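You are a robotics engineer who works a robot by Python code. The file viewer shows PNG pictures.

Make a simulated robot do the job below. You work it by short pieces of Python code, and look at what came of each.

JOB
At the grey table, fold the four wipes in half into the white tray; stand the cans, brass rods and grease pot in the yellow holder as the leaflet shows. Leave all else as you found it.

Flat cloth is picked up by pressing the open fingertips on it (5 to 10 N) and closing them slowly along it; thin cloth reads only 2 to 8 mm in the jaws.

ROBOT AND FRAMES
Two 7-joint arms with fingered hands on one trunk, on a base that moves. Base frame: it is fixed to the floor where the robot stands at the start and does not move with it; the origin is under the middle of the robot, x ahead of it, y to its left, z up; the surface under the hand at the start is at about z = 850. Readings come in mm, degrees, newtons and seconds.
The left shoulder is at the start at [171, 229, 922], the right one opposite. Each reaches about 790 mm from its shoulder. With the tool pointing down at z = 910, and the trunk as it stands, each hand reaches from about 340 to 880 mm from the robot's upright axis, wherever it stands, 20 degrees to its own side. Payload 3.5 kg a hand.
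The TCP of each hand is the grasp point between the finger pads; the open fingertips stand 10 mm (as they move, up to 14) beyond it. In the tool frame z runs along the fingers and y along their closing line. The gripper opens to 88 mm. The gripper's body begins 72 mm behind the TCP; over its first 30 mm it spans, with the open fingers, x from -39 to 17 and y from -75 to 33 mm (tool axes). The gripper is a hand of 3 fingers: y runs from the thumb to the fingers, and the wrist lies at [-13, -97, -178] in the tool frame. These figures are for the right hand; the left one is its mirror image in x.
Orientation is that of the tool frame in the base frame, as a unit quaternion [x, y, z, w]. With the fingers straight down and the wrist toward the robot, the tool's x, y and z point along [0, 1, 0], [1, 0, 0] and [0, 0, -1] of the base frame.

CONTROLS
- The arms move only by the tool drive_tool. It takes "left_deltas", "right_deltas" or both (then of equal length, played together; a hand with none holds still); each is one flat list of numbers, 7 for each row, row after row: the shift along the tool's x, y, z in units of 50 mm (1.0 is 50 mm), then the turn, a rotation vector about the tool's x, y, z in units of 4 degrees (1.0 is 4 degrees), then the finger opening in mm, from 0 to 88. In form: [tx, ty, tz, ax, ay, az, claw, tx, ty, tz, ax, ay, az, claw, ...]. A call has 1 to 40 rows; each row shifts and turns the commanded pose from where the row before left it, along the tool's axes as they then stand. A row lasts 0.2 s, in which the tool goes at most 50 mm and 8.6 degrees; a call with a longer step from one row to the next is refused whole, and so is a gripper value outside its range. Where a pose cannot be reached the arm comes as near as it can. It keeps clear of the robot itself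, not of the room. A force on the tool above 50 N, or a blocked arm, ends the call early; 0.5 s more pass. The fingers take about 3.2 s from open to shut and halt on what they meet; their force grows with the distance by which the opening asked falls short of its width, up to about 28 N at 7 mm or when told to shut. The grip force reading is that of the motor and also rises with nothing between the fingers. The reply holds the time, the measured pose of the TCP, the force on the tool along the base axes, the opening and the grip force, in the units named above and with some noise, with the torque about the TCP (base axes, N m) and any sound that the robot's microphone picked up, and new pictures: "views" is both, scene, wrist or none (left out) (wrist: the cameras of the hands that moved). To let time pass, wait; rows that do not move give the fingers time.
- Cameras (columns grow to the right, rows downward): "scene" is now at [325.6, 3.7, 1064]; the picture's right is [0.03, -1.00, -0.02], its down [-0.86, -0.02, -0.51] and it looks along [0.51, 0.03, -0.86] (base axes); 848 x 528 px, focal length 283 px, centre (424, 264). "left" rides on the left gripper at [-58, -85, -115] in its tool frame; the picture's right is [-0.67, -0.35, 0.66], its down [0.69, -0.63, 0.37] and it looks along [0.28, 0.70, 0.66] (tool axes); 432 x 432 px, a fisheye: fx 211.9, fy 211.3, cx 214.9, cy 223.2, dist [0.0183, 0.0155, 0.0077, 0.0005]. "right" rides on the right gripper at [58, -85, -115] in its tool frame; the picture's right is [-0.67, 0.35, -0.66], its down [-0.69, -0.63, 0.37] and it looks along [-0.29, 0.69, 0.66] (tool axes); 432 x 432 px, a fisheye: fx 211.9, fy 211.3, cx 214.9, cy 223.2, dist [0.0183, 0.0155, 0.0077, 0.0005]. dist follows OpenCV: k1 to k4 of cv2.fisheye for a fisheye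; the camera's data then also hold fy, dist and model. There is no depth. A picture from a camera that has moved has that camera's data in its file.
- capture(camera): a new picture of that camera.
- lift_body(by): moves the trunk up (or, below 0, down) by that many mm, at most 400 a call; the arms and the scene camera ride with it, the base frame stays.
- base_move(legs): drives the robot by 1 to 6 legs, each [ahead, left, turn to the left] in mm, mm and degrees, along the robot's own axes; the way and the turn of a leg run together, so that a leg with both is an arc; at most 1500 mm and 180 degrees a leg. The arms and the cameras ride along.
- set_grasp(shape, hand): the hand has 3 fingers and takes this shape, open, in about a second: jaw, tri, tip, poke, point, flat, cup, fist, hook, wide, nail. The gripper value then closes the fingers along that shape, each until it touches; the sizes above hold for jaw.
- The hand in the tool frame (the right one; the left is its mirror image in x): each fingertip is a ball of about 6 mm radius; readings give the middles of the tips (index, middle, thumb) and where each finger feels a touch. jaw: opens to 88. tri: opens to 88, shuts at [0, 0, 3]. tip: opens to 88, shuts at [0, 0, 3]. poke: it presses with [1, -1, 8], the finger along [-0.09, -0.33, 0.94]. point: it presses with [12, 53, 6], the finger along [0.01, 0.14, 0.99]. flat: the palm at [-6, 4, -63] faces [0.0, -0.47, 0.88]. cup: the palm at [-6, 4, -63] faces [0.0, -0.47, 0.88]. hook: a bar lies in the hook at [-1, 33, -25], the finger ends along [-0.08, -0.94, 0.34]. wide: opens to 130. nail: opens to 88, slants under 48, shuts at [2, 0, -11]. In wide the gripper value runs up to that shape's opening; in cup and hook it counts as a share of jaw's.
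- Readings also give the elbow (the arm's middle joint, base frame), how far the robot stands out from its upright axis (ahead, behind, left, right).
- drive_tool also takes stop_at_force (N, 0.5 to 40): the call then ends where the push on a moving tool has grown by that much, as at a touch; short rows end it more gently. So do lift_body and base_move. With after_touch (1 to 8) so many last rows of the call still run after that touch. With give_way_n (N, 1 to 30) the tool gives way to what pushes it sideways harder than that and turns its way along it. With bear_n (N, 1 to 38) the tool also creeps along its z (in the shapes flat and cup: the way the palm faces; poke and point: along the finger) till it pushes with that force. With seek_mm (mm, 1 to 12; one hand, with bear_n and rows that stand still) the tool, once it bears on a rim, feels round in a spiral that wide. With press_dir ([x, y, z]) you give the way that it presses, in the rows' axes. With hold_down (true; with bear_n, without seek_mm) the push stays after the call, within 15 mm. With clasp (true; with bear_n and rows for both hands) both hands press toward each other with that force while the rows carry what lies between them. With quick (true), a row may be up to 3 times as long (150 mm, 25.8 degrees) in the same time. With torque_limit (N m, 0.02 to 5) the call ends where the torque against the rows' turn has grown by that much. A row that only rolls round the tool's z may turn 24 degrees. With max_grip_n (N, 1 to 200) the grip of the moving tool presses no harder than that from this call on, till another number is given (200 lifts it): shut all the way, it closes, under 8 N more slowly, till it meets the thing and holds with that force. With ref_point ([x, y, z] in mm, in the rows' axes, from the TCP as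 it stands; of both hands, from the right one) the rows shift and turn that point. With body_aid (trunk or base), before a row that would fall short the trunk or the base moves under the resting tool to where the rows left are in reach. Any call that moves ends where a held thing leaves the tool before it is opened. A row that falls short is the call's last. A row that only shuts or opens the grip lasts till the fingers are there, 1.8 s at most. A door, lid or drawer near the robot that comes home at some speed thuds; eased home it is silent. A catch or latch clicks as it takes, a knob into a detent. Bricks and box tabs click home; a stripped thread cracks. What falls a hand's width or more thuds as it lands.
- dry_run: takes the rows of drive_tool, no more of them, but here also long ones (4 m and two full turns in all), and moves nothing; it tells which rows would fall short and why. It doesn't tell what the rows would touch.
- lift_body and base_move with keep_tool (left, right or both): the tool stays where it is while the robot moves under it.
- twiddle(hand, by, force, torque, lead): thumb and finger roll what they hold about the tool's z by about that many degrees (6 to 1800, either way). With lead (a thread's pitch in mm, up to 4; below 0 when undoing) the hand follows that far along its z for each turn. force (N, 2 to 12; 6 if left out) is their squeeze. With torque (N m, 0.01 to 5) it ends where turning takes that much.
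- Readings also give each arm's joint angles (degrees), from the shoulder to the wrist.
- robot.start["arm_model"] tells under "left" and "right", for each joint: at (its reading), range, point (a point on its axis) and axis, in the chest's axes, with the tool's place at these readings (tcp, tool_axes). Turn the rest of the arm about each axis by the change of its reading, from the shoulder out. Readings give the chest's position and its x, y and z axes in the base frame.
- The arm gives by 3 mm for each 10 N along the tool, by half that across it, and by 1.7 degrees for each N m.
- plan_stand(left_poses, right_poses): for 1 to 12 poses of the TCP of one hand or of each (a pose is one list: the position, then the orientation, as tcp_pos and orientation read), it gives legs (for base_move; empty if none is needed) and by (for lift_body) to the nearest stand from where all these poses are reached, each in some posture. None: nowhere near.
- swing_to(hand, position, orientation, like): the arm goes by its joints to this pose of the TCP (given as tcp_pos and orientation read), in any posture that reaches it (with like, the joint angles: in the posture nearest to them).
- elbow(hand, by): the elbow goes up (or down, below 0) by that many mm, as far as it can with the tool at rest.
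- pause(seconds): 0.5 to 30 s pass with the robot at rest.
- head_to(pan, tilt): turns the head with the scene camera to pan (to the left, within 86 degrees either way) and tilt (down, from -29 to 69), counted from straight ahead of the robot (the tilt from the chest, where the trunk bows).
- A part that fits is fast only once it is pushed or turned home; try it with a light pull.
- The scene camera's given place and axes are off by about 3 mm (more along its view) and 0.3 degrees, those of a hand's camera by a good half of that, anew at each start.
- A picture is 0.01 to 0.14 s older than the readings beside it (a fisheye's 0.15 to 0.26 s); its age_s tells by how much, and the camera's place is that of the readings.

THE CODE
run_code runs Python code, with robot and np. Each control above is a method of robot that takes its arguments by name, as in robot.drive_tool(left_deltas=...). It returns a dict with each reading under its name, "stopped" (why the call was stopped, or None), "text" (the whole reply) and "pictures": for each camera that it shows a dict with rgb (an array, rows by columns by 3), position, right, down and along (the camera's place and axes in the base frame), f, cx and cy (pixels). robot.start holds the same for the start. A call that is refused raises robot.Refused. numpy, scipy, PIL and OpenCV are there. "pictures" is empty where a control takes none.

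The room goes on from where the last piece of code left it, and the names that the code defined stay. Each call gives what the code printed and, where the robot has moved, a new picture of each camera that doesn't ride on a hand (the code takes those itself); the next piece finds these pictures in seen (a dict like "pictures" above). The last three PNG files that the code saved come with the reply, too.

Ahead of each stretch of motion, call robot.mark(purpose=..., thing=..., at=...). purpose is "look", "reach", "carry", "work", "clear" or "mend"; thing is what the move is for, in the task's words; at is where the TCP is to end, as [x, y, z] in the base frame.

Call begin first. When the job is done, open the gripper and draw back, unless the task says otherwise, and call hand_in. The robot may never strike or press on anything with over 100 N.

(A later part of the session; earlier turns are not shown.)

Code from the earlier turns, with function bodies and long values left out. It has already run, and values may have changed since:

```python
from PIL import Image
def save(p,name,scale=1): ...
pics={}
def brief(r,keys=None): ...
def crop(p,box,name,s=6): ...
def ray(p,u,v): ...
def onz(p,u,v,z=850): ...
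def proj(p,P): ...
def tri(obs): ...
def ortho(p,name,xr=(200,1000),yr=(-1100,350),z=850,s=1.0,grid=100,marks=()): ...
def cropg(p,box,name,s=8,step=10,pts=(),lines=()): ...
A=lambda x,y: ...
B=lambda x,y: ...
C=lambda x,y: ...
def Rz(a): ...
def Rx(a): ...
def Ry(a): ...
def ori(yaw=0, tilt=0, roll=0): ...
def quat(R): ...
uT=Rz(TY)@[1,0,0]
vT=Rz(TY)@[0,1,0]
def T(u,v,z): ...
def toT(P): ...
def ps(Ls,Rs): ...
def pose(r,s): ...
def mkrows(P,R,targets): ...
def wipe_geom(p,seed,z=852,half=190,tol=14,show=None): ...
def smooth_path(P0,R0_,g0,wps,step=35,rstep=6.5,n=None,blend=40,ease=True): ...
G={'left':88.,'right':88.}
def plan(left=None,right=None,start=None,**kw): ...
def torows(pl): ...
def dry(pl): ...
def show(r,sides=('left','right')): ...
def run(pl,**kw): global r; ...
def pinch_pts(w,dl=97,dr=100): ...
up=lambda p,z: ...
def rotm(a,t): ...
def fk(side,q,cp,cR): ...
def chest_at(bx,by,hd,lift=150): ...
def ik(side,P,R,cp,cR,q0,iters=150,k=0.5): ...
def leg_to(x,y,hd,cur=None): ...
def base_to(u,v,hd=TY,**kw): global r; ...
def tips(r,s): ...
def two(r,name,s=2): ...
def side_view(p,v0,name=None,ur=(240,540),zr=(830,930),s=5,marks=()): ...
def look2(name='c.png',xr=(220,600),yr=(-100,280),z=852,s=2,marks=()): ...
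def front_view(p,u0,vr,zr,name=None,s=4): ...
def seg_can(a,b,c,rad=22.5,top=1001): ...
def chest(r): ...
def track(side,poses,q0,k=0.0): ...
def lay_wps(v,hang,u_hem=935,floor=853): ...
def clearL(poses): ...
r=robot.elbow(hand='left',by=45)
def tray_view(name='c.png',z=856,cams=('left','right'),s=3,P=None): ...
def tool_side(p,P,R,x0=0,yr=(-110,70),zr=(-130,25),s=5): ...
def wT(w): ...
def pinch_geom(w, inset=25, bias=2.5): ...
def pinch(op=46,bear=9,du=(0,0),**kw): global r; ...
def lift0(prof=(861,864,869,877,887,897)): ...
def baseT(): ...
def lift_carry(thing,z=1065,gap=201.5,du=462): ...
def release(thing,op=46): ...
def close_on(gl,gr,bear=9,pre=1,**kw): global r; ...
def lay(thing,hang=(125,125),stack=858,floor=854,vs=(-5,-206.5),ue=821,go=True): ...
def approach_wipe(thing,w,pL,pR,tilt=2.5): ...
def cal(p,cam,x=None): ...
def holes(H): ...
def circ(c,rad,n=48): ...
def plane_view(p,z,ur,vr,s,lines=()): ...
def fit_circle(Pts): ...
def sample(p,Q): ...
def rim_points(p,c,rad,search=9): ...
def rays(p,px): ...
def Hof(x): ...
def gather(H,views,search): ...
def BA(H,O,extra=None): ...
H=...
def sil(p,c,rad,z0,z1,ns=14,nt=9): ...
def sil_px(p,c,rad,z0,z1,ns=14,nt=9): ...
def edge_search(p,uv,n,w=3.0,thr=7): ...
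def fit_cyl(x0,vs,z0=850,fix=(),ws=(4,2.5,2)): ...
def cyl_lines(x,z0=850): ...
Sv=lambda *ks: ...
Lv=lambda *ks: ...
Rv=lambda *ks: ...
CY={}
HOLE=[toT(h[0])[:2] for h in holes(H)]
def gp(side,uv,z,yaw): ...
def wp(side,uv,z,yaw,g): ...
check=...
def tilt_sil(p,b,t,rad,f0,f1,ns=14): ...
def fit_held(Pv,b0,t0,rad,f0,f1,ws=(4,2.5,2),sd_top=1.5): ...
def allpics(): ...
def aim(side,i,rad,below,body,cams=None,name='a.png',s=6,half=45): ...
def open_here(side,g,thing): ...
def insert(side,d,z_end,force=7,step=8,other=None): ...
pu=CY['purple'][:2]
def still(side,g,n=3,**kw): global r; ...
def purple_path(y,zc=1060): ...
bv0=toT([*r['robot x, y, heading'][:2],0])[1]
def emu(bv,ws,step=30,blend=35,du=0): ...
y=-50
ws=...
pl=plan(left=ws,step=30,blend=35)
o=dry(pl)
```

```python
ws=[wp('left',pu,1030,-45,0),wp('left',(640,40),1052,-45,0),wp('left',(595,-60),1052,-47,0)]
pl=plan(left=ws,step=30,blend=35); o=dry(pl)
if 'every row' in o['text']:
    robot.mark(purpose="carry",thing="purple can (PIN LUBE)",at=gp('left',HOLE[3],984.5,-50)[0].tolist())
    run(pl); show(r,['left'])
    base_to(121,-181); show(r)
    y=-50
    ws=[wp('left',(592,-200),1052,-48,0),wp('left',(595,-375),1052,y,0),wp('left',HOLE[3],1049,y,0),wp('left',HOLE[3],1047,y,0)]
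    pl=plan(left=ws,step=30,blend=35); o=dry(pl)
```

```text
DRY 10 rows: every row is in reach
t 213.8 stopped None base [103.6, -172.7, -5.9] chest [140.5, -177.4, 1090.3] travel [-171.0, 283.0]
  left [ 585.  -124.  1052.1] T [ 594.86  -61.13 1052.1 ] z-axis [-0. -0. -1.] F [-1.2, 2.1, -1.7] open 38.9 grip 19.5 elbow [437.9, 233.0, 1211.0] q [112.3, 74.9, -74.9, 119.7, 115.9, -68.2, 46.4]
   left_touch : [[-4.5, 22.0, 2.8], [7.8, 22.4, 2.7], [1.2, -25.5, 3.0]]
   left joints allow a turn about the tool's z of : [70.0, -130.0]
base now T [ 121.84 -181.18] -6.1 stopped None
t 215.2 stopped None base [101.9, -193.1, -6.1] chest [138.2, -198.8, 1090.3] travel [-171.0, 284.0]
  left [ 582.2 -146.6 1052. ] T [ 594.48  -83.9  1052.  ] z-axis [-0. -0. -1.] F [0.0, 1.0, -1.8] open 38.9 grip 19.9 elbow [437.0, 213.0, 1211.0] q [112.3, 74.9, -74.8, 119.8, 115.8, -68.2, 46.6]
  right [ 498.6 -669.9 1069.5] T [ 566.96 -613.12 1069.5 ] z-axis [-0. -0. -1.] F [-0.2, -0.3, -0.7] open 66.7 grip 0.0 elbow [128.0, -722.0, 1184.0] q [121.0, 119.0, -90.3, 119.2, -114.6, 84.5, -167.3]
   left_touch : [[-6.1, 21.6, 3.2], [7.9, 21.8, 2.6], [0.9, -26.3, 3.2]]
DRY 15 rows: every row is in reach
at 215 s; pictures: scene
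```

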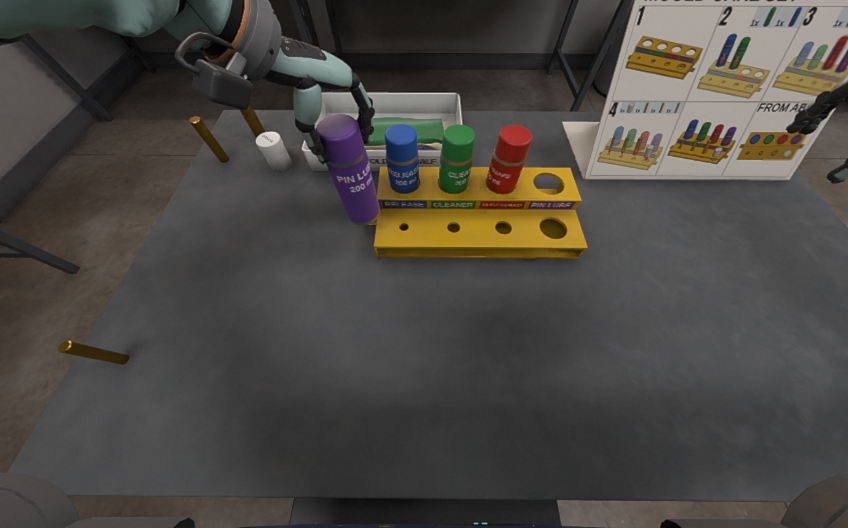

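```python
run(pl,views='both'); show(r,['left'])
b,t,d=aim('left',3,25,128.6,95)
```

```text
t 218.6 stopped None base [101.9, -192.9, -6.1] chest [138.7, -198.8, 1090.3] travel [-171.0, 284.0]
  left [ 629.1 -470.4 1047.7] T [ 675.52 -400.89 1047.7 ] z-axis [ 0. -0. -1.] F [-0.5, 0.3, -0.6] open 38.6 grip 19.4 elbow [476.0, -116.0, 1186.0] q [121.6, 8.9, -73.5, 49.8, 112.0, -72.8, 40.6]
   left_touch : [[-4.8, 22.1, 3.4], [7.8, 22.3, 2.4], [-0.9, -26.1, 2.9]]
   left joints allow a turn about the tool's z of : [20.0, -10.0]
foot [ 672.6  -399.48  919.1 ] top [ 676.22 -400.62 1047.7 ] r 24.98 inliers 0.72 57 | hole [ 675.7  -401.12  912.42] | hole - foot [ 3.09 -1.64]
   scene foot [ 672.47 -399.57] 0.7 rim seen at (array([ 675.65, -401.28]), np.float64(27.1), 38)
   left foot [ 672.68 -399.51] 0.72 rim seen at (array([ 677.2 , -400.73]), np.float64(27.2), 41)
at 219 s; pictures: scene, a.png
```

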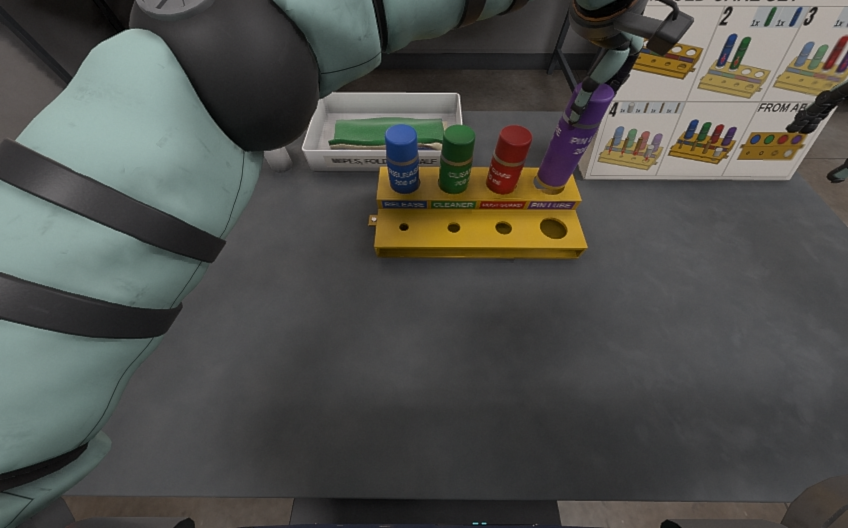

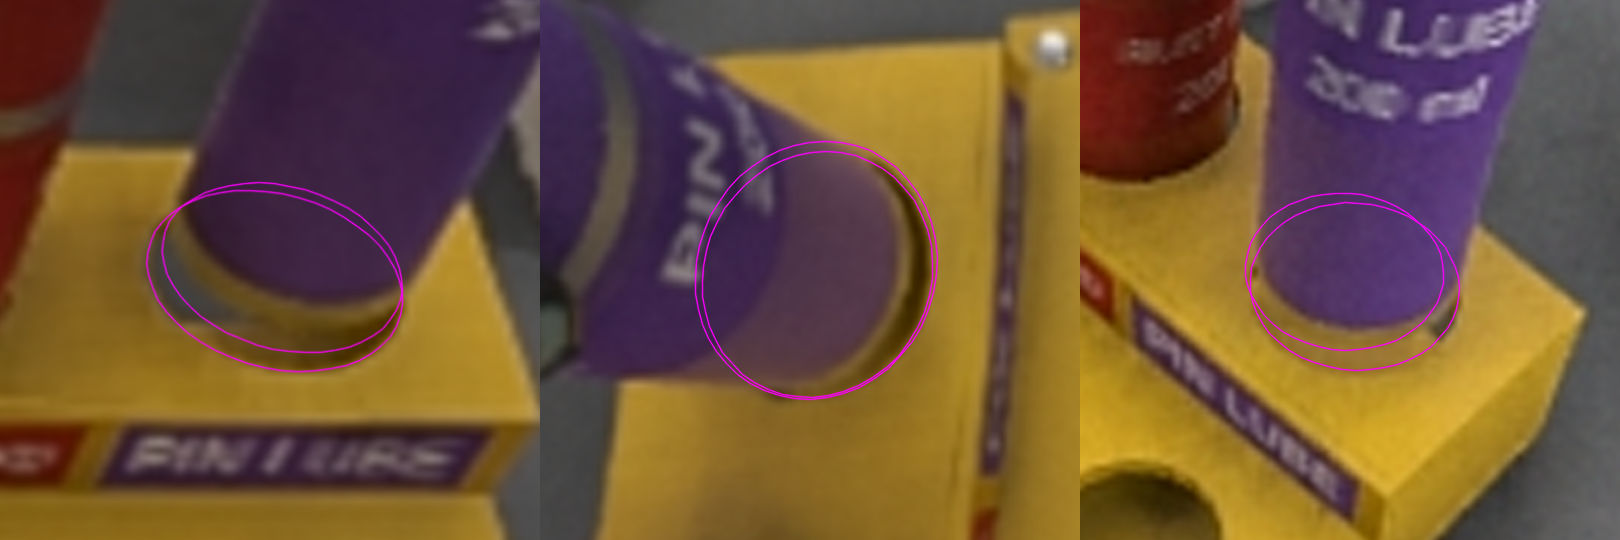

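```python
print(d)
P,R=pose(r,'left'); P1=P+3.3*uT-1.5*vT
o=dry({'left':[(up(P1,z),R,0) for z in np.linspace(P[2]-1,978,10)]})
if 'every row' in o['text']:
    robot.mark(purpose="carry",thing="purple can (PIN LUBE)",at=up(P1,984.5).tolist())
    insert('left',(3.3,-1.5),978)
```

```text
[ 3.09 -1.64]
DRY 10 rows: every row is in reach
t 220.1 stopped stopped in row 4 (left hand): the force on the tool changed by as much as was asked; the commanded pose now lies on the row's line, as far along as the tool got base [101.9, -193.0, -6.1] chest [138.2, -198.6, 1090.2] travel [-171.0, 284.0]
  left [ 631.8 -472.9 1038.2] T [ 678.47 -403.08 1038.2 ] z-axis [ 0. -0. -1.] F [-1.6, 0.0, 2.3] open 38.9 grip 20.1 elbow [476.0, -119.0, 1179.0] q [120.7, 7.8, -73.6, 48.6, 111.0, -72.0, 39.8]
  right [ 498.7 -668.4 1070. ] T [ 566.9  -611.62 1070.  ] z-axis [-0. -0. -1.] F [0.8, -1.8, -0.6] open 66.7 grip 0.1 elbow [129.0, -722.0, 1185.0] q [121.0, 118.9, -90.2, 119.4, -114.8, 84.8, -167.1]
   left_touch : [[-5.5, 22.4, 2.8], [7.7, 22.5, 3.0], [0.1, -25.8, 2.6]]
   left joints allow a turn about the tool's z of : [20.0, -20.0]
   stopped in row 4 (left hand) : the force on the tool changed by as much as was asked; the commanded pose now lies on the row's line, as far along as the tool got
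at 220 s; pictures: scene
```

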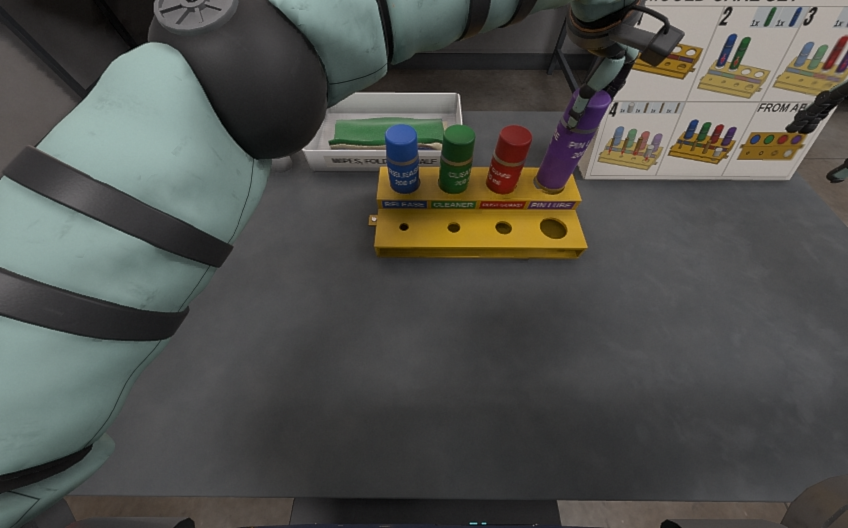

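```python
b,t,d=aim('left',3,25,128.6,95,s=7,half=38)
```

```text
foot [ 676.85 -402.17  909.6 ] top [ 678.96 -402.72 1038.2 ] r 25.05 inliers 0.74 54 | hole [ 675.7  -401.12  912.42] | hole - foot [-1.16  1.05]
   scene foot [ 676.45 -401.54] 0.68 rim seen at (array([ 675.97, -401.39]), np.float64(27.1), 42)
   left foot [ 676.6 -402.2] 0.83 rim seen at (array([ 675.52, -401.43]), np.float64(27.4), 42)
at 220 s; pictures: a.png
```

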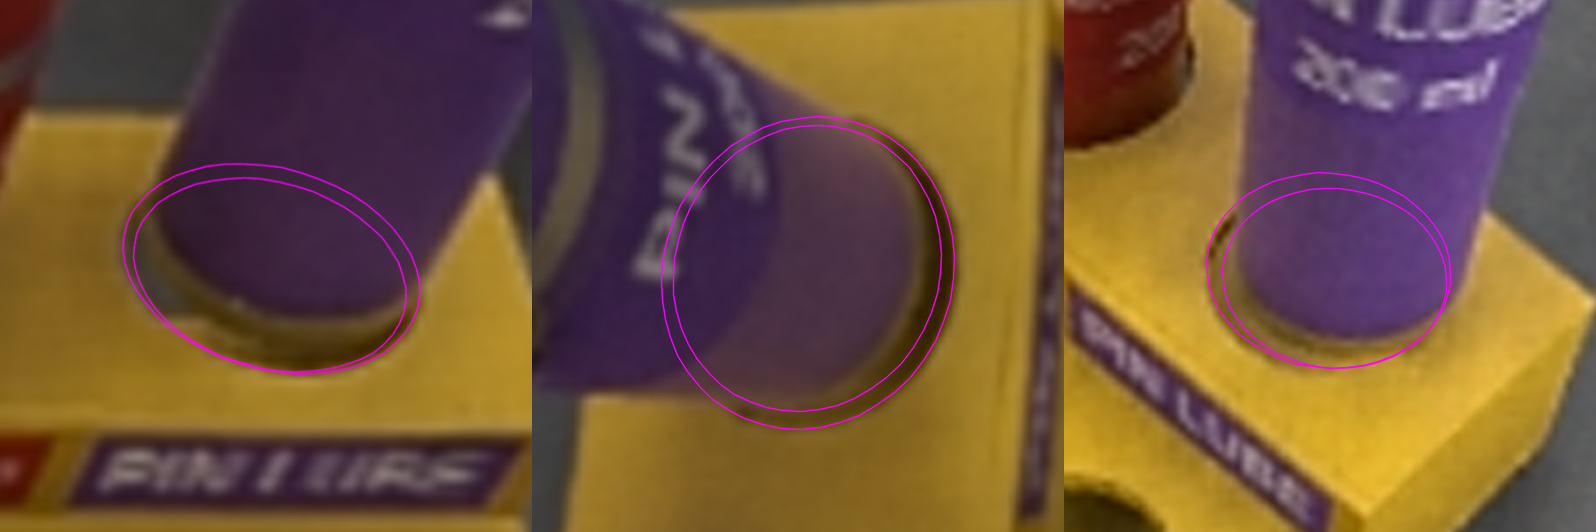

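```python
P,R=pose(r,'left'); P1=P-1.9*uT+1.5*vT
robot.mark(purpose="mend",thing="purple can (PIN LUBE)",at=up(P1,984.5).tolist())
pl={'left':[(up(P1,P[2]+2.5),R,0)]+[(up(P1,z),R,0) for z in np.linspace(P[2]-3,978,8)]}
run(pl,stop_at_force=7,views='both'); show(r,['left'])
```

```text
t 223.5 stopped stopped in row 9 (left hand): the force on the tool changed by as much as was asked; the commanded pose now lies on the row's line, as far along as the tool got base [101.9, -193.0, -6.1] chest [138.4, -198.7, 1090.2] travel [-171.0, 284.0]
  left [ 630.4 -470.8  984.7] T [ 676.86 -401.15  984.7 ] z-axis [ 0.  0. -1.] F [0.0, -0.5, 2.7] open 38.4 grip 19.8 elbow [487.0, -110.0, 1153.0] q [115.5, 8.5, -76.3, 54.5, 104.2, -66.7, 42.7]
   left_touch : [[-4.7, 23.4, 3.4], [8.4, 21.4, 3.4], [-0.6, -25.9, 2.6]]
   left joints allow a turn about the tool's z of : [30.0, -20.0]
   stopped in row 9 (left hand) : the force on the tool changed by as much as was asked; the commanded pose now lies on the row's line, as far along as the tool got
at 223 s; pictures: scene
```

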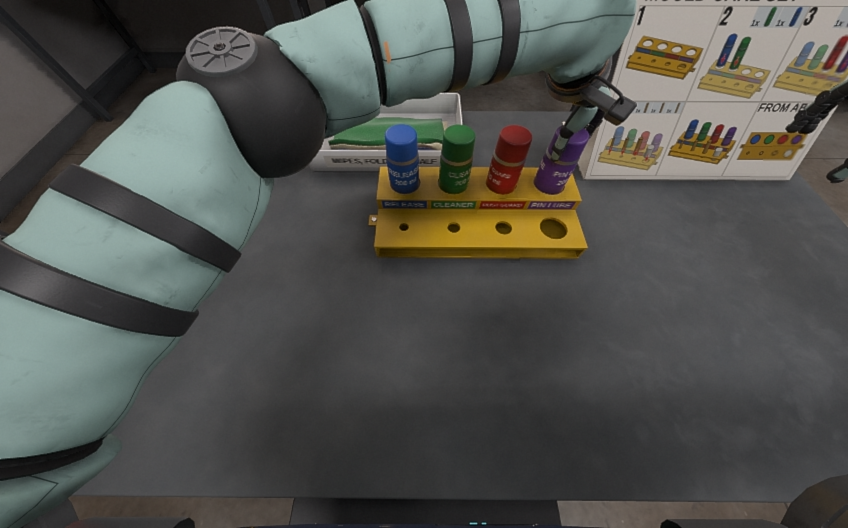

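```python
P,R=pose(r,'left')
potuv=CY['pot'][:2]
ws=[(up(P,1032),R,66),wp('left',(690,-330),1042,-48,66),wp('left',(740,-60),1040,-42,64),wp('left',(785,115),985,-40,62),wp('left',potuv,945,-40,62)]
G0=dict(G); G['left']=66
pl=plan(left=ws,step=36,blend=35); o=dry(pl); G.update(G0)
if 'every row' in o['text']:
    open_here('left',66,"purple can (PIN LUBE)"); show(r,['left'])
    pl=plan(left=ws,step=36,blend=35)
    robot.mark(purpose="reach",thing="grease pot",at=gp('left',potuv,902,-40)[0].tolist())
    run(pl,views='both'); show(r,['left'])
    Image.fromarray(check('left','pot')).save('a.png')
```

```text
DRY 20 rows: every row is in reach
t 224.8 stopped None base [101.9, -192.9, -6.1] chest [138.4, -198.7, 1090.3] travel [-171.0, 284.0]
  left [ 630.5 -470.8  984.6] T [ 676.96 -401.13  984.6 ] z-axis [ 0. -0. -1.] F [0.3, -0.5, 2.1] open 65.8 grip 0.0 elbow [487.0, -110.0, 1153.0] q [115.4, 8.6, -76.3, 54.6, 104.1, -66.5, 42.8]
   left_mean force : [0.31, -0.57, 2.49]
   right_mean force : [1.18, -1.15, -1.2]
   left joints allow a turn about the tool's z of : [30.0, -20.0]
t 229.6 stopped None base [101.9, -192.9, -6.1] chest [138.8, -196.7, 1090.1] travel [-171.0, 284.0]
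  left [798.4  39.9 944.9] T [789.64 124.52 944.9 ] z-axis [-0. -0. -1.] F [-1.2, 0.3, 1.2] open 61.9 grip 0.0 elbow [465.0, 211.0, 1107.0] q [85.1, 66.8, -62.7, 66.3, 124.7, -69.8, -6.2]
   left joints allow a turn about the tool's z of : [40.0, -140.0]
at 230 s; pictures: scene, a.png
```

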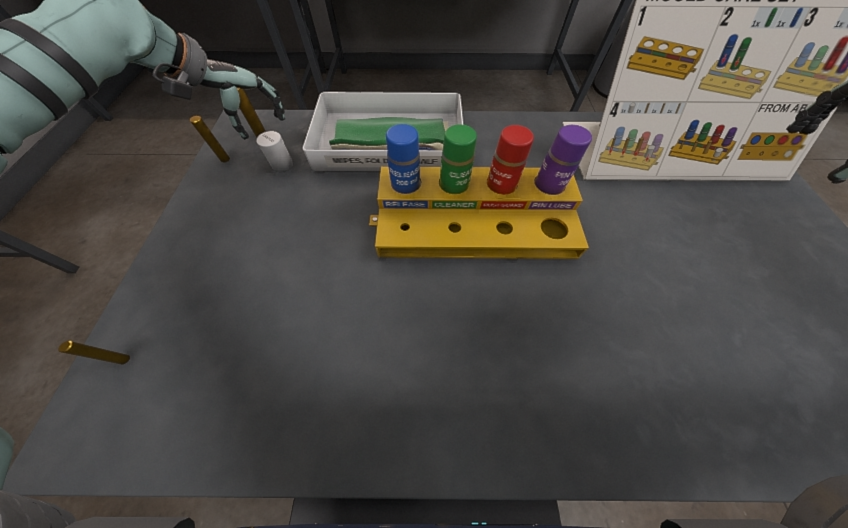

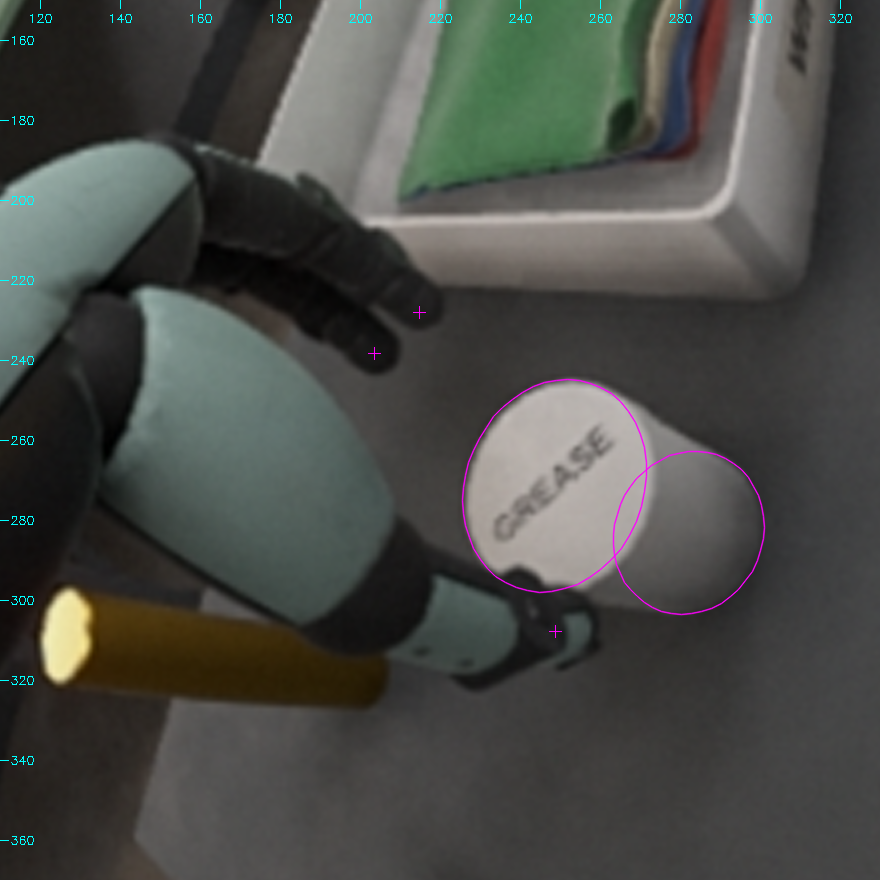

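```python
PP=allpics(); PPpot=PP
Image.fromarray(r['pictures']['left']['rgb']).resize((1080,1080),Image.LANCZOS).save('a.png')
```

```text
at 230 s; pictures: a.png
```

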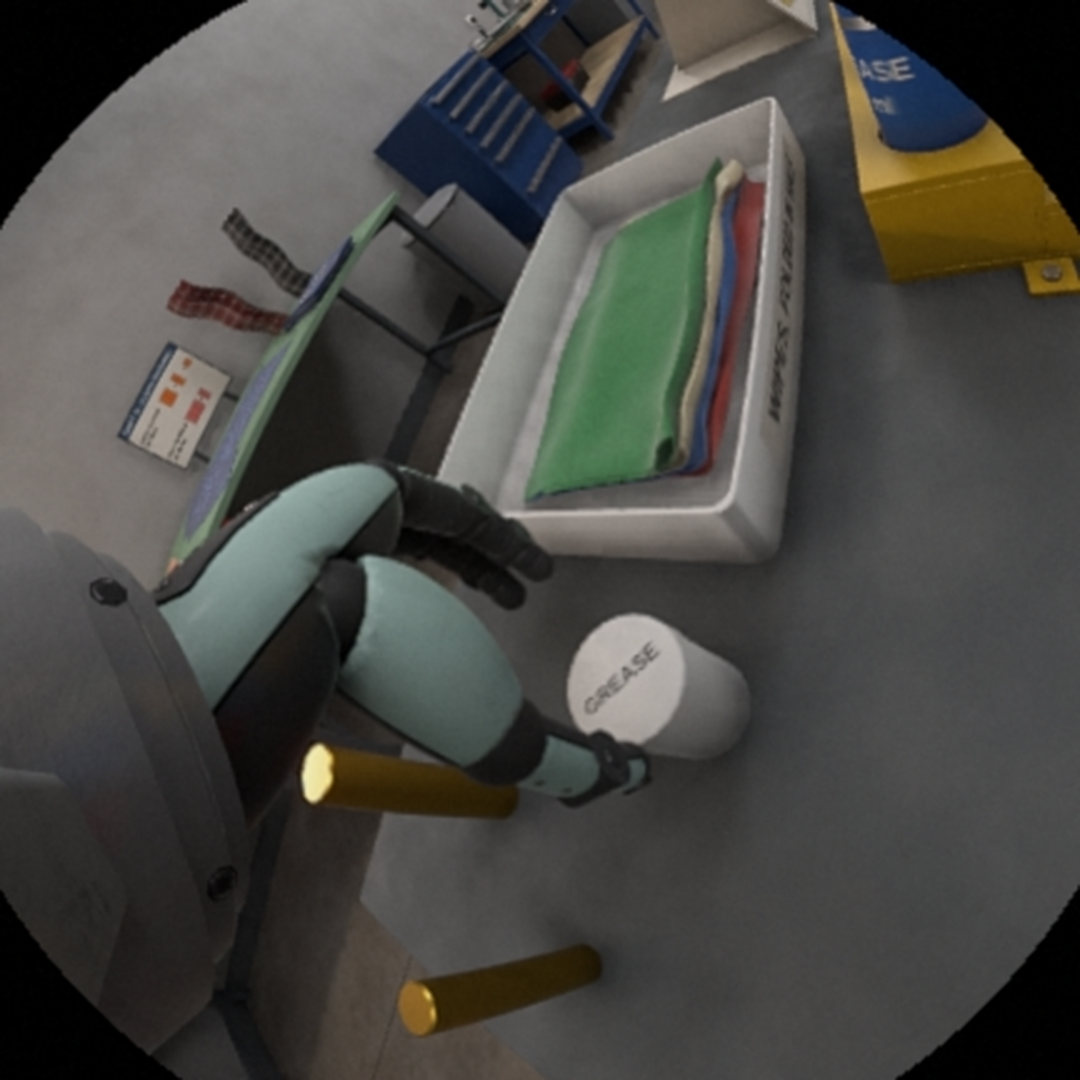

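```python
vs=[('scene',r['pictures']['scene']),('left',r['pictures']['left'])]
pics['potS']=r['pictures']['scene']; pics['potL']=r['pictures']['left']
ims=[]
for k in('pot','rodM','rodL'):
    x,f_,n_=fit_cyl(CY[k],vs); print(k,'old',CY[k],'both',x,round(f_,2),n_)
    x2,f_,n_=fit_cyl(x,vs[1:]); print('    left only',x2,round(f_,2),n_)
    CY[k+'2']=x
    for c,p in vs:
        p=cal(p,c); u,v=proj(p,T(x[0],x[1],(850+x[3])/2)); hf=60 if c=='left' else 30
        ims.append(cropg(p,(int(u)-hf,int(v)-hf,int(u)+hf,int(v)+hf),None,240//hf,0,lines=cyl_lines(x)))
Image.fromarray(np.vstack([np.hstack(ims[0::2]),np.hstack(ims[1::2])])).save('a.png')
```

```text
pot old [787.82 124.42  22.32 918.13] both [786.49 124.65  22.03 920.  ] 0.86 69
    left only [848.42 118.87  36.25 830.57] 0.88 33
rodM old [805.43 255.12   9.53 948.22] both [804.91 254.76   9.71 948.26] 0.98 64
    left only [798.88 248.7    9.24 951.25] 0.93 29
rodL old [886.66 198.57  12.51 963.56] both [883.64 197.1   12.36 962.45] 0.86 63
    left only [926.38 210.73  15.26 940.9 ] 0.85 34
at 230 s; pictures: a.png
```

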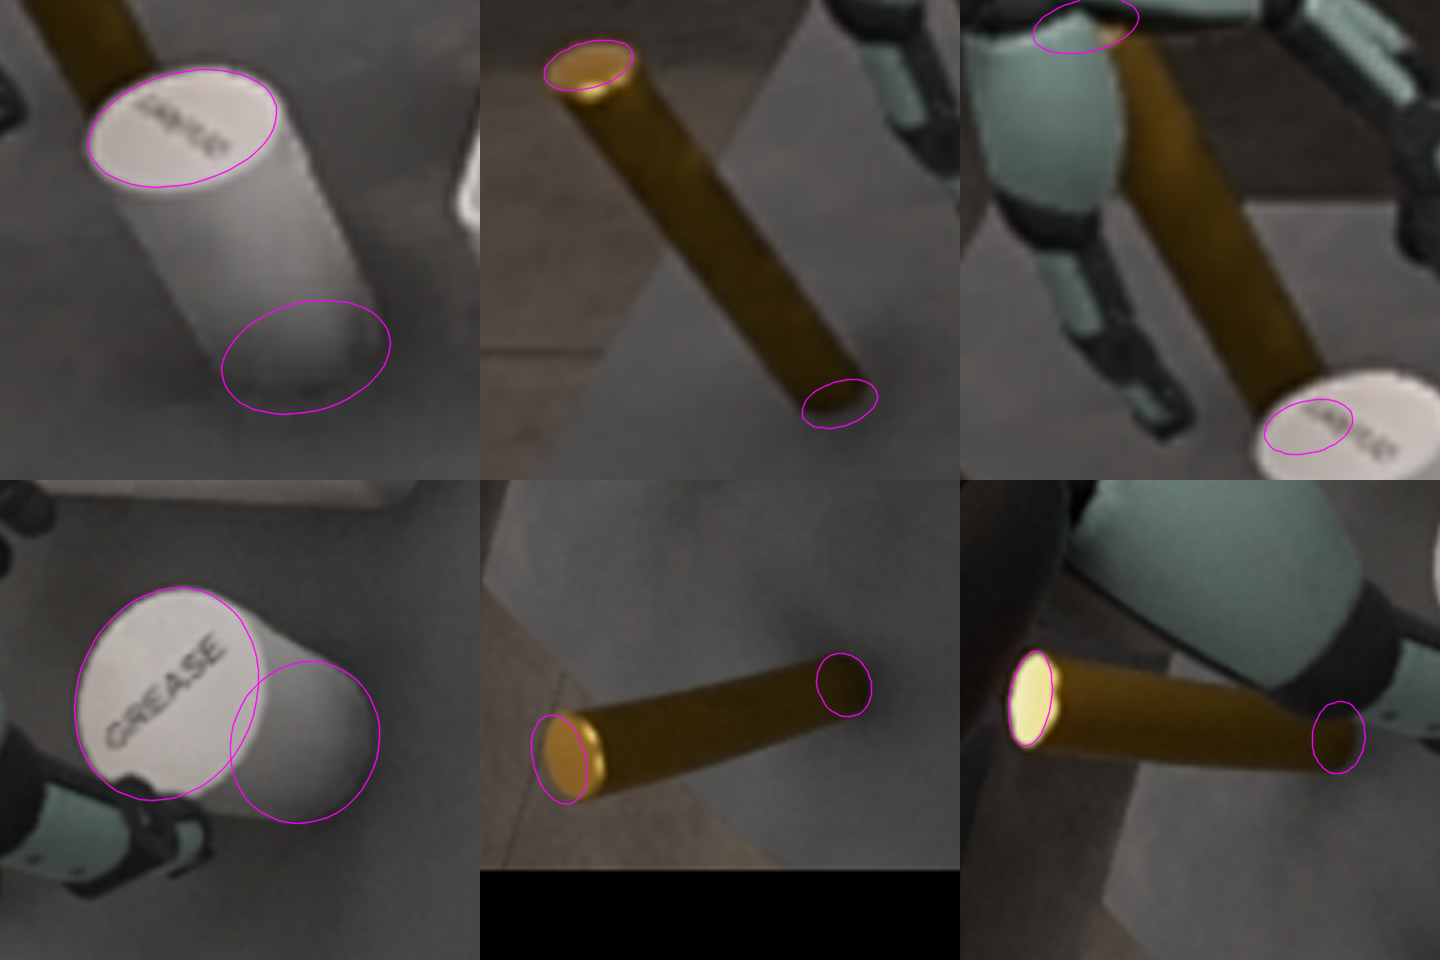

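```python
potuv=np.array([786.8,124.6])
pl=plan(left=[wp('left',potuv,930,-40,58),wp('left',potuv,904,-40,54)],step=16,blend=8); o=dry(pl)
if 'every row' in o['text']:
    run(pl); show(r,['left'])
    still('left',0,3,max_grip_n=16,views='both'); show(r,['left']); print(r['left_fingertips'])
    Image.fromarray(check('left','pot2')).save('a.png')
```

```text
DRY 5 rows: every row is in reach
t 231.0 stopped None base [101.9, -192.9, -6.1] chest [138.8, -196.7, 1090.1] travel [-171.0, 284.0]
  left [794.7  39.9 902.9] T [785.96 124.12 902.9 ] z-axis [-0. -0. -1.] F [0.0, 1.0, 0.9] open 55.0 grip 0.0 elbow [462.0, 215.0, 1087.0] q [80.2, 66.1, -62.3, 67.8, 121.7, -64.6, -8.4]
   left joints allow a turn about the tool's z of : [40.0, -150.0]
t 233.2 stopped None base [101.9, -192.9, -6.1] chest [138.9, -196.6, 1090.1] travel [-171.0, 284.0]
  left [794.1  38.7 903.2] T [785.49 122.87 903.2 ] z-axis [-0. -0. -1.] F [0.1, 0.9, 0.4] open 35.5 grip 15.8 elbow [462.0, 215.0, 1088.0] q [80.3, 66.2, -62.4, 68.3, 121.4, -64.4, -8.0]
   left_mean force : [-0.13, 0.83, 0.76]
   left_touch : [[-2.7, 20.2, 2.1], [9.0, 20.0, 2.2], [0.9, -22.9, 0.5]]
   right_mean force : [2.24, 0.17, -0.77]
   left joints allow a turn about the tool's z of : [40.0, -150.0]
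[[-5.2, 22.8, 3.3], [10.1, 24.2, 3.0], [0.1, -27.0, 1.5]]
at 233 s; pictures: scene, a.png
```

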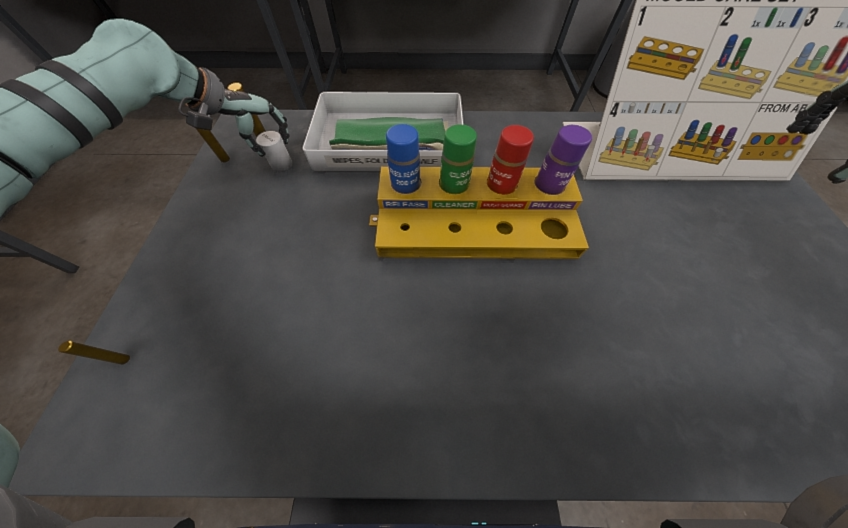

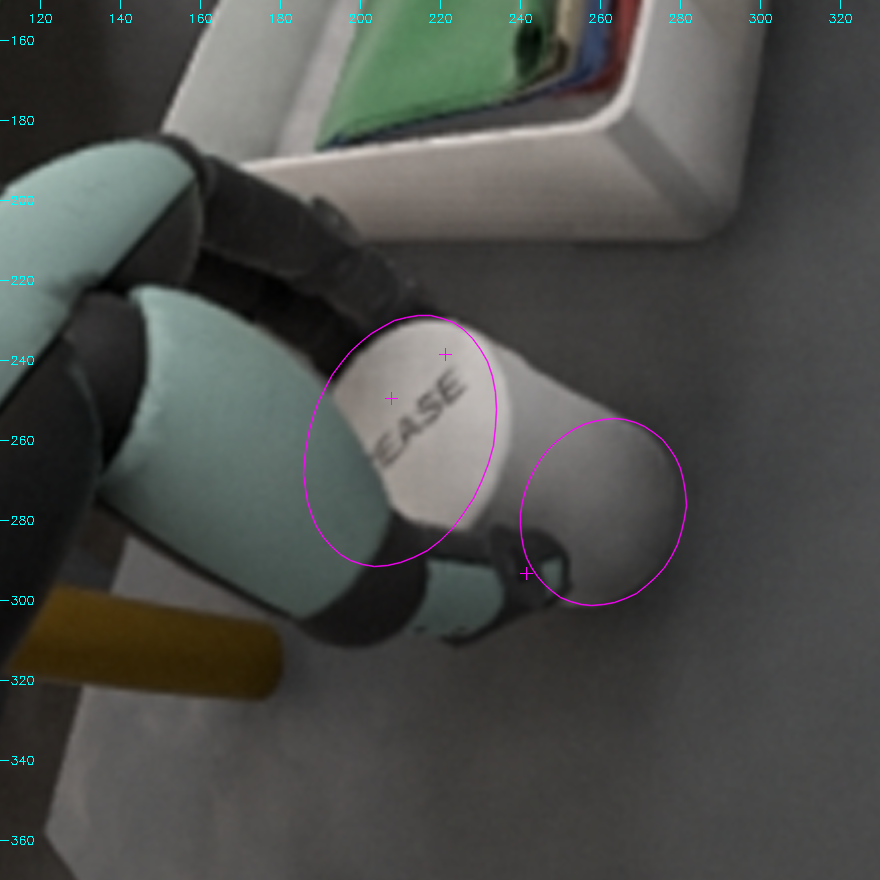

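```python
y=-72
ws=[wp('left',(785,124),955,-40,0),wp('left',(640,45),968,-52,0),wp('left',(568,-90),966,-68,0),wp('left',(572,-350),960,y,0),wp('left',HOLE[7],952,y,0),wp('left',HOLE[7],947,y,0)]
pl=plan(left=ws,step=32,blend=40); o=dry(pl)
o2=dry(plan(left=ws+[wp('left',HOLE[7],903,y,0)],step=32,blend=40))
if 'every row' in o['text'] and 'every row' in o2['text']:
    robot.mark(purpose="carry",thing="grease pot",at=gp('left',HOLE[7],909,y)[0].tolist())
    run(pl,views='both'); show(r,['left'])
    b,t,d=aim('left',7,21.8,53.2,42,s=7,half=38)
```

```text
DRY 24 rows: every row is in reach
DRY 25 rows: every row is in reach
t 239.0 stopped None base [101.9, -192.9, -6.1] chest [138.4, -198.6, 1090.4] travel [-171.0, 284.0]
  left [ 547.5 -461.1  946. ] T [ 593.4  -400.31  946.  ] z-axis [ 0.01 -0.   -1.  ] F [-0.5, 2.1, 1.8] open 34.6 grip 15.8 elbow [506.0, -75.0, 1115.0] q [106.1, 13.2, -71.2, 75.1, 100.5, -65.5, 31.8]
   left_touch : [[-3.8, 19.9, 2.7], [9.2, 20.1, 2.1], [0.7, -23.9, 1.3]]
   left joints allow a turn about the tool's z of : [50.0, -60.0]
foot [ 596.25 -397.53  892.81] top [ 594.27 -396.86  946.01] r 21.79 inliers 0.84 49 | hole [ 595.67 -400.69  888.42] | hole - foot [-0.58 -3.16]
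   scene foot [ 598.67 -399.03] 0.84 rim seen at (array([ 595.96, -400.87]), np.float64(23.0), 41)
   left foot [ 596.54 -398.19] 0.79 rim seen at (array([ 596.48, -399.61]), np.float64(23.4), 36)
at 239 s; pictures: scene, a.png
```

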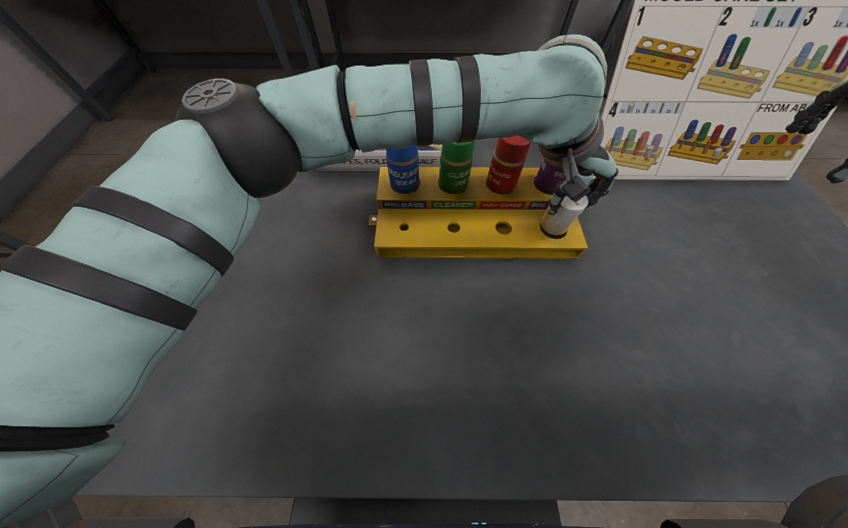

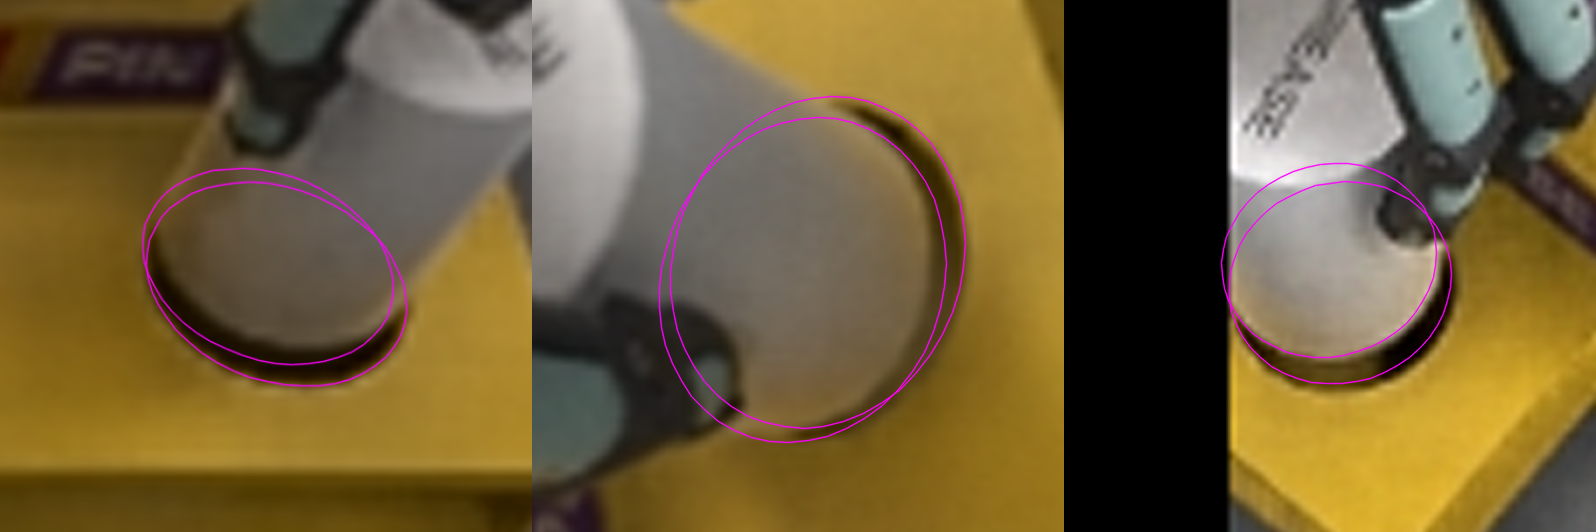

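```python
PP=allpics()
hc,hr=holes(H)[7]
for c in PP: print(c,toT(PP[c]['position']))
b,t,d=aim('left',7,21.8,53.2,34,cams=['scene','left','right'],s=7,half=38)
u,v=proj(PP['right'],b); print(u,v)
cropg(PP['right'],(0,int(v)-70,100,int(v)+30),'b.png',9,10,lines=[circ(hc,hr),circ(b,21.8),circ(up(t,t[2]+15),21.8)]);
```

```text
scene [ 301.67 -180.63 1276.58]
left [ 511.08 -336.94 1061.44]
right [ 490.59 -538.9  1187.74]
foot [ 597.04 -398.61  892.81] top [ 593.51 -395.26  946.01] r 21.81 inliers 0.83 60 | hole [ 595.67 -400.69  888.42] | hole - foot [-1.38 -2.07]
   scene foot [ 600.45 -400.34] 0.94 rim seen at (array([ 595.87, -400.78]), np.float64(22.9), 41)
   left foot [ 597.1  -398.86] 0.85 rim seen at (array([ 596.48, -399.61]), np.float64(23.4), 36)
   right foot [ 597.08 -398.64] 0.86 rim seen at (array([ 594.92, -402.59]), np.float64(22.8), 29)
14.92580935759267 184.7605462016336
at 239 s; pictures: a.png, b.png
```

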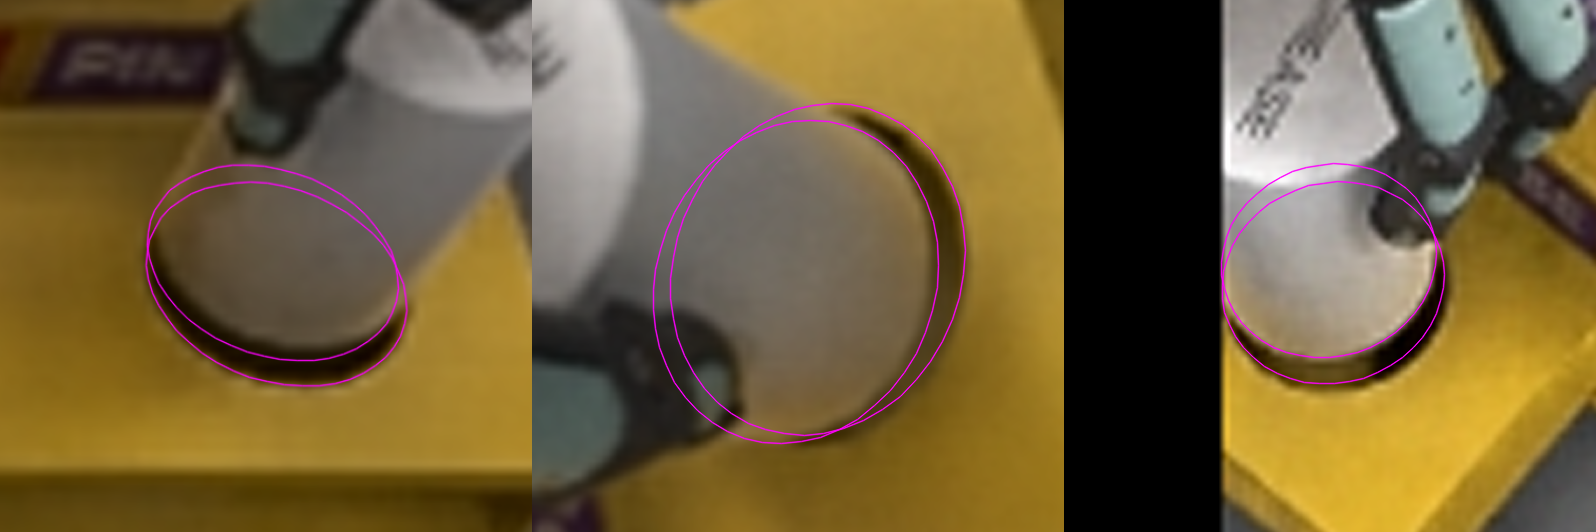

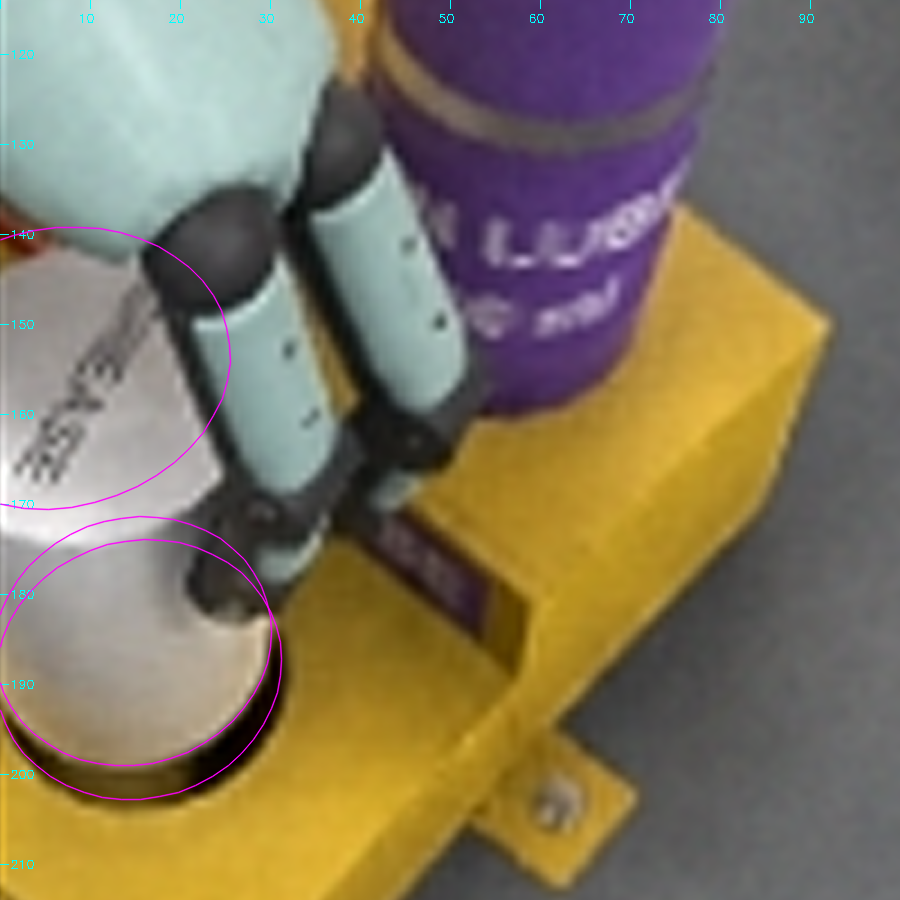

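```python
insert('left',(-0.7,-2.1),903,force=7,step=8)
```

```text
t 241.7 stopped stopped in row 7 (left hand): the force on the tool changed by as much as was asked; the commanded pose now lies on the row's line, as far along as the tool got base [101.9, -192.9, -6.1] chest [138.2, -198.4, 1090.4] travel [-171.0, 283.0]
  left [ 546.7 -463.   907.8] T [ 592.8  -402.28  907.8 ] z-axis [ 0.01 -0.   -1.  ] F [1.2, 0.8, 2.6] open 34.6 grip 16.1 elbow [505.0, -77.0, 1091.0] q [102.3, 11.6, -73.2, 74.8, 95.6, -62.3, 31.3]
  right [ 498.8 -668.4 1070.1] T [ 567.   -611.61 1070.1 ] z-axis [-0. -0. -1.] F [-0.1, 0.3, -0.7] open 66.7 grip 0.1 elbow [129.0, -722.0, 1185.0] q [121.0, 118.9, -90.2, 119.4, -114.8, 84.7, -167.1]
   left_touch : [[-4.7, 20.1, 2.8], [8.3, 20.1, 3.7], [-0.3, -22.4, 1.5]]
   left joints allow a turn about the tool's z of : [50.0, -60.0]
   stopped in row 7 (left hand) : the force on the tool changed by as much as was asked; the commanded pose now lies on the row's line, as far along as the tool got
at 242 s; pictures: scene
```

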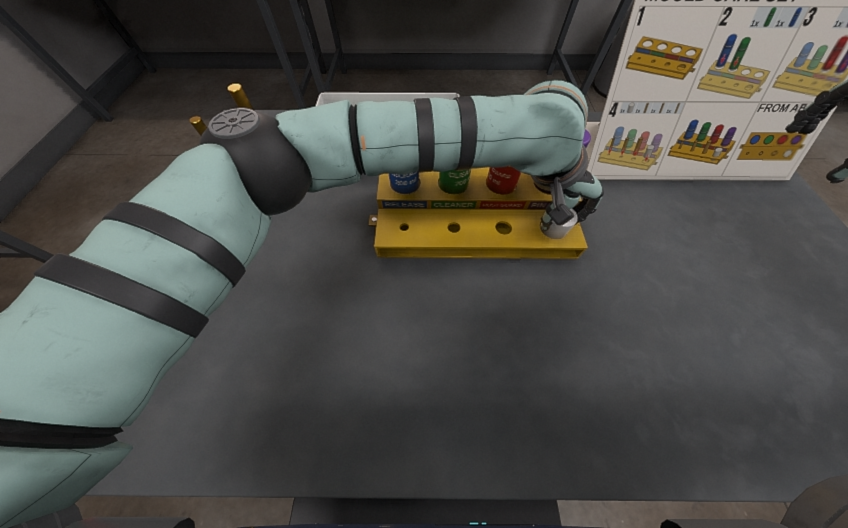

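```python
P,R=pose(r,'left')
Luv=np.array([884.5,197.6]); yL=16
ws=[(up(P,950),R,50),wp('left',(582,-385),1020,-70,48),wp('left',(610,-290),1042,-58,46),wp('left',(770,20),1035,-12,42),wp('left',(880,192),1000,yL,40),wp('left',Luv,982,yL,40)]
G0=dict(G); G['left']=50
pl=plan(left=ws,step=36,blend=35); o=dry(pl); o2=dry(plan(left=ws+[wp('left',Luv,946,yL,40)],step=36,blend=35)); G.update(G0)
if 'every row' in o['text'] and 'every row' in o2['text']:
    open_here('left',50,"grease pot"); show(r,['left'])
    pl=plan(left=ws,step=36,blend=35)
    robot.mark(purpose="reach",thing="large brass rod",at=gp('left',Luv,947,yL)[0].tolist())
    run(pl,views='both'); show(r,['left'])
    Image.fromarray(check('left','rodL2')).save('a.png')
```

```text
DRY 25 rows: every row is in reach
DRY 26 rows: every row is in reach
t 242.9 stopped None base [101.9, -192.9, -6.1] chest [138.3, -198.6, 1090.4] travel [-171.0, 283.0]
  left [ 546.7 -463.1  907.5] T [ 592.82 -402.38  907.5 ] z-axis [ 0.01 -0.   -1.  ] F [1.2, 0.9, 1.8] open 50.4 grip 0.0 elbow [505.0, -77.0, 1091.0] q [102.3, 11.6, -73.2, 74.8, 95.6, -62.3, 31.3]
   left_mean force : [1.1, 0.93, 2.21]
   right_mean force : [-0.05, 0.31, -0.76]
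   left joints allow a turn about the tool's z of : [50.0, -60.0]
t 248.5 stopped None base [101.9, -192.9, -6.1] chest [138.9, -197.0, 1090.5] travel [-171.0, 283.0]
  left [902.  103.  982.1] T [885.95 198.27 982.1 ] z-axis [-0. -0. -1.] F [-1.6, -0.1, 1.0] open 40.6 grip 0.1 elbow [515.0, 99.0, 1132.0] q [100.0, 46.3, -71.5, 24.3, 99.3, -71.4, 37.5]
   left joints allow a turn about the tool's z of : [10.0, -20.0]
at 248 s; pictures: scene, a.png
```

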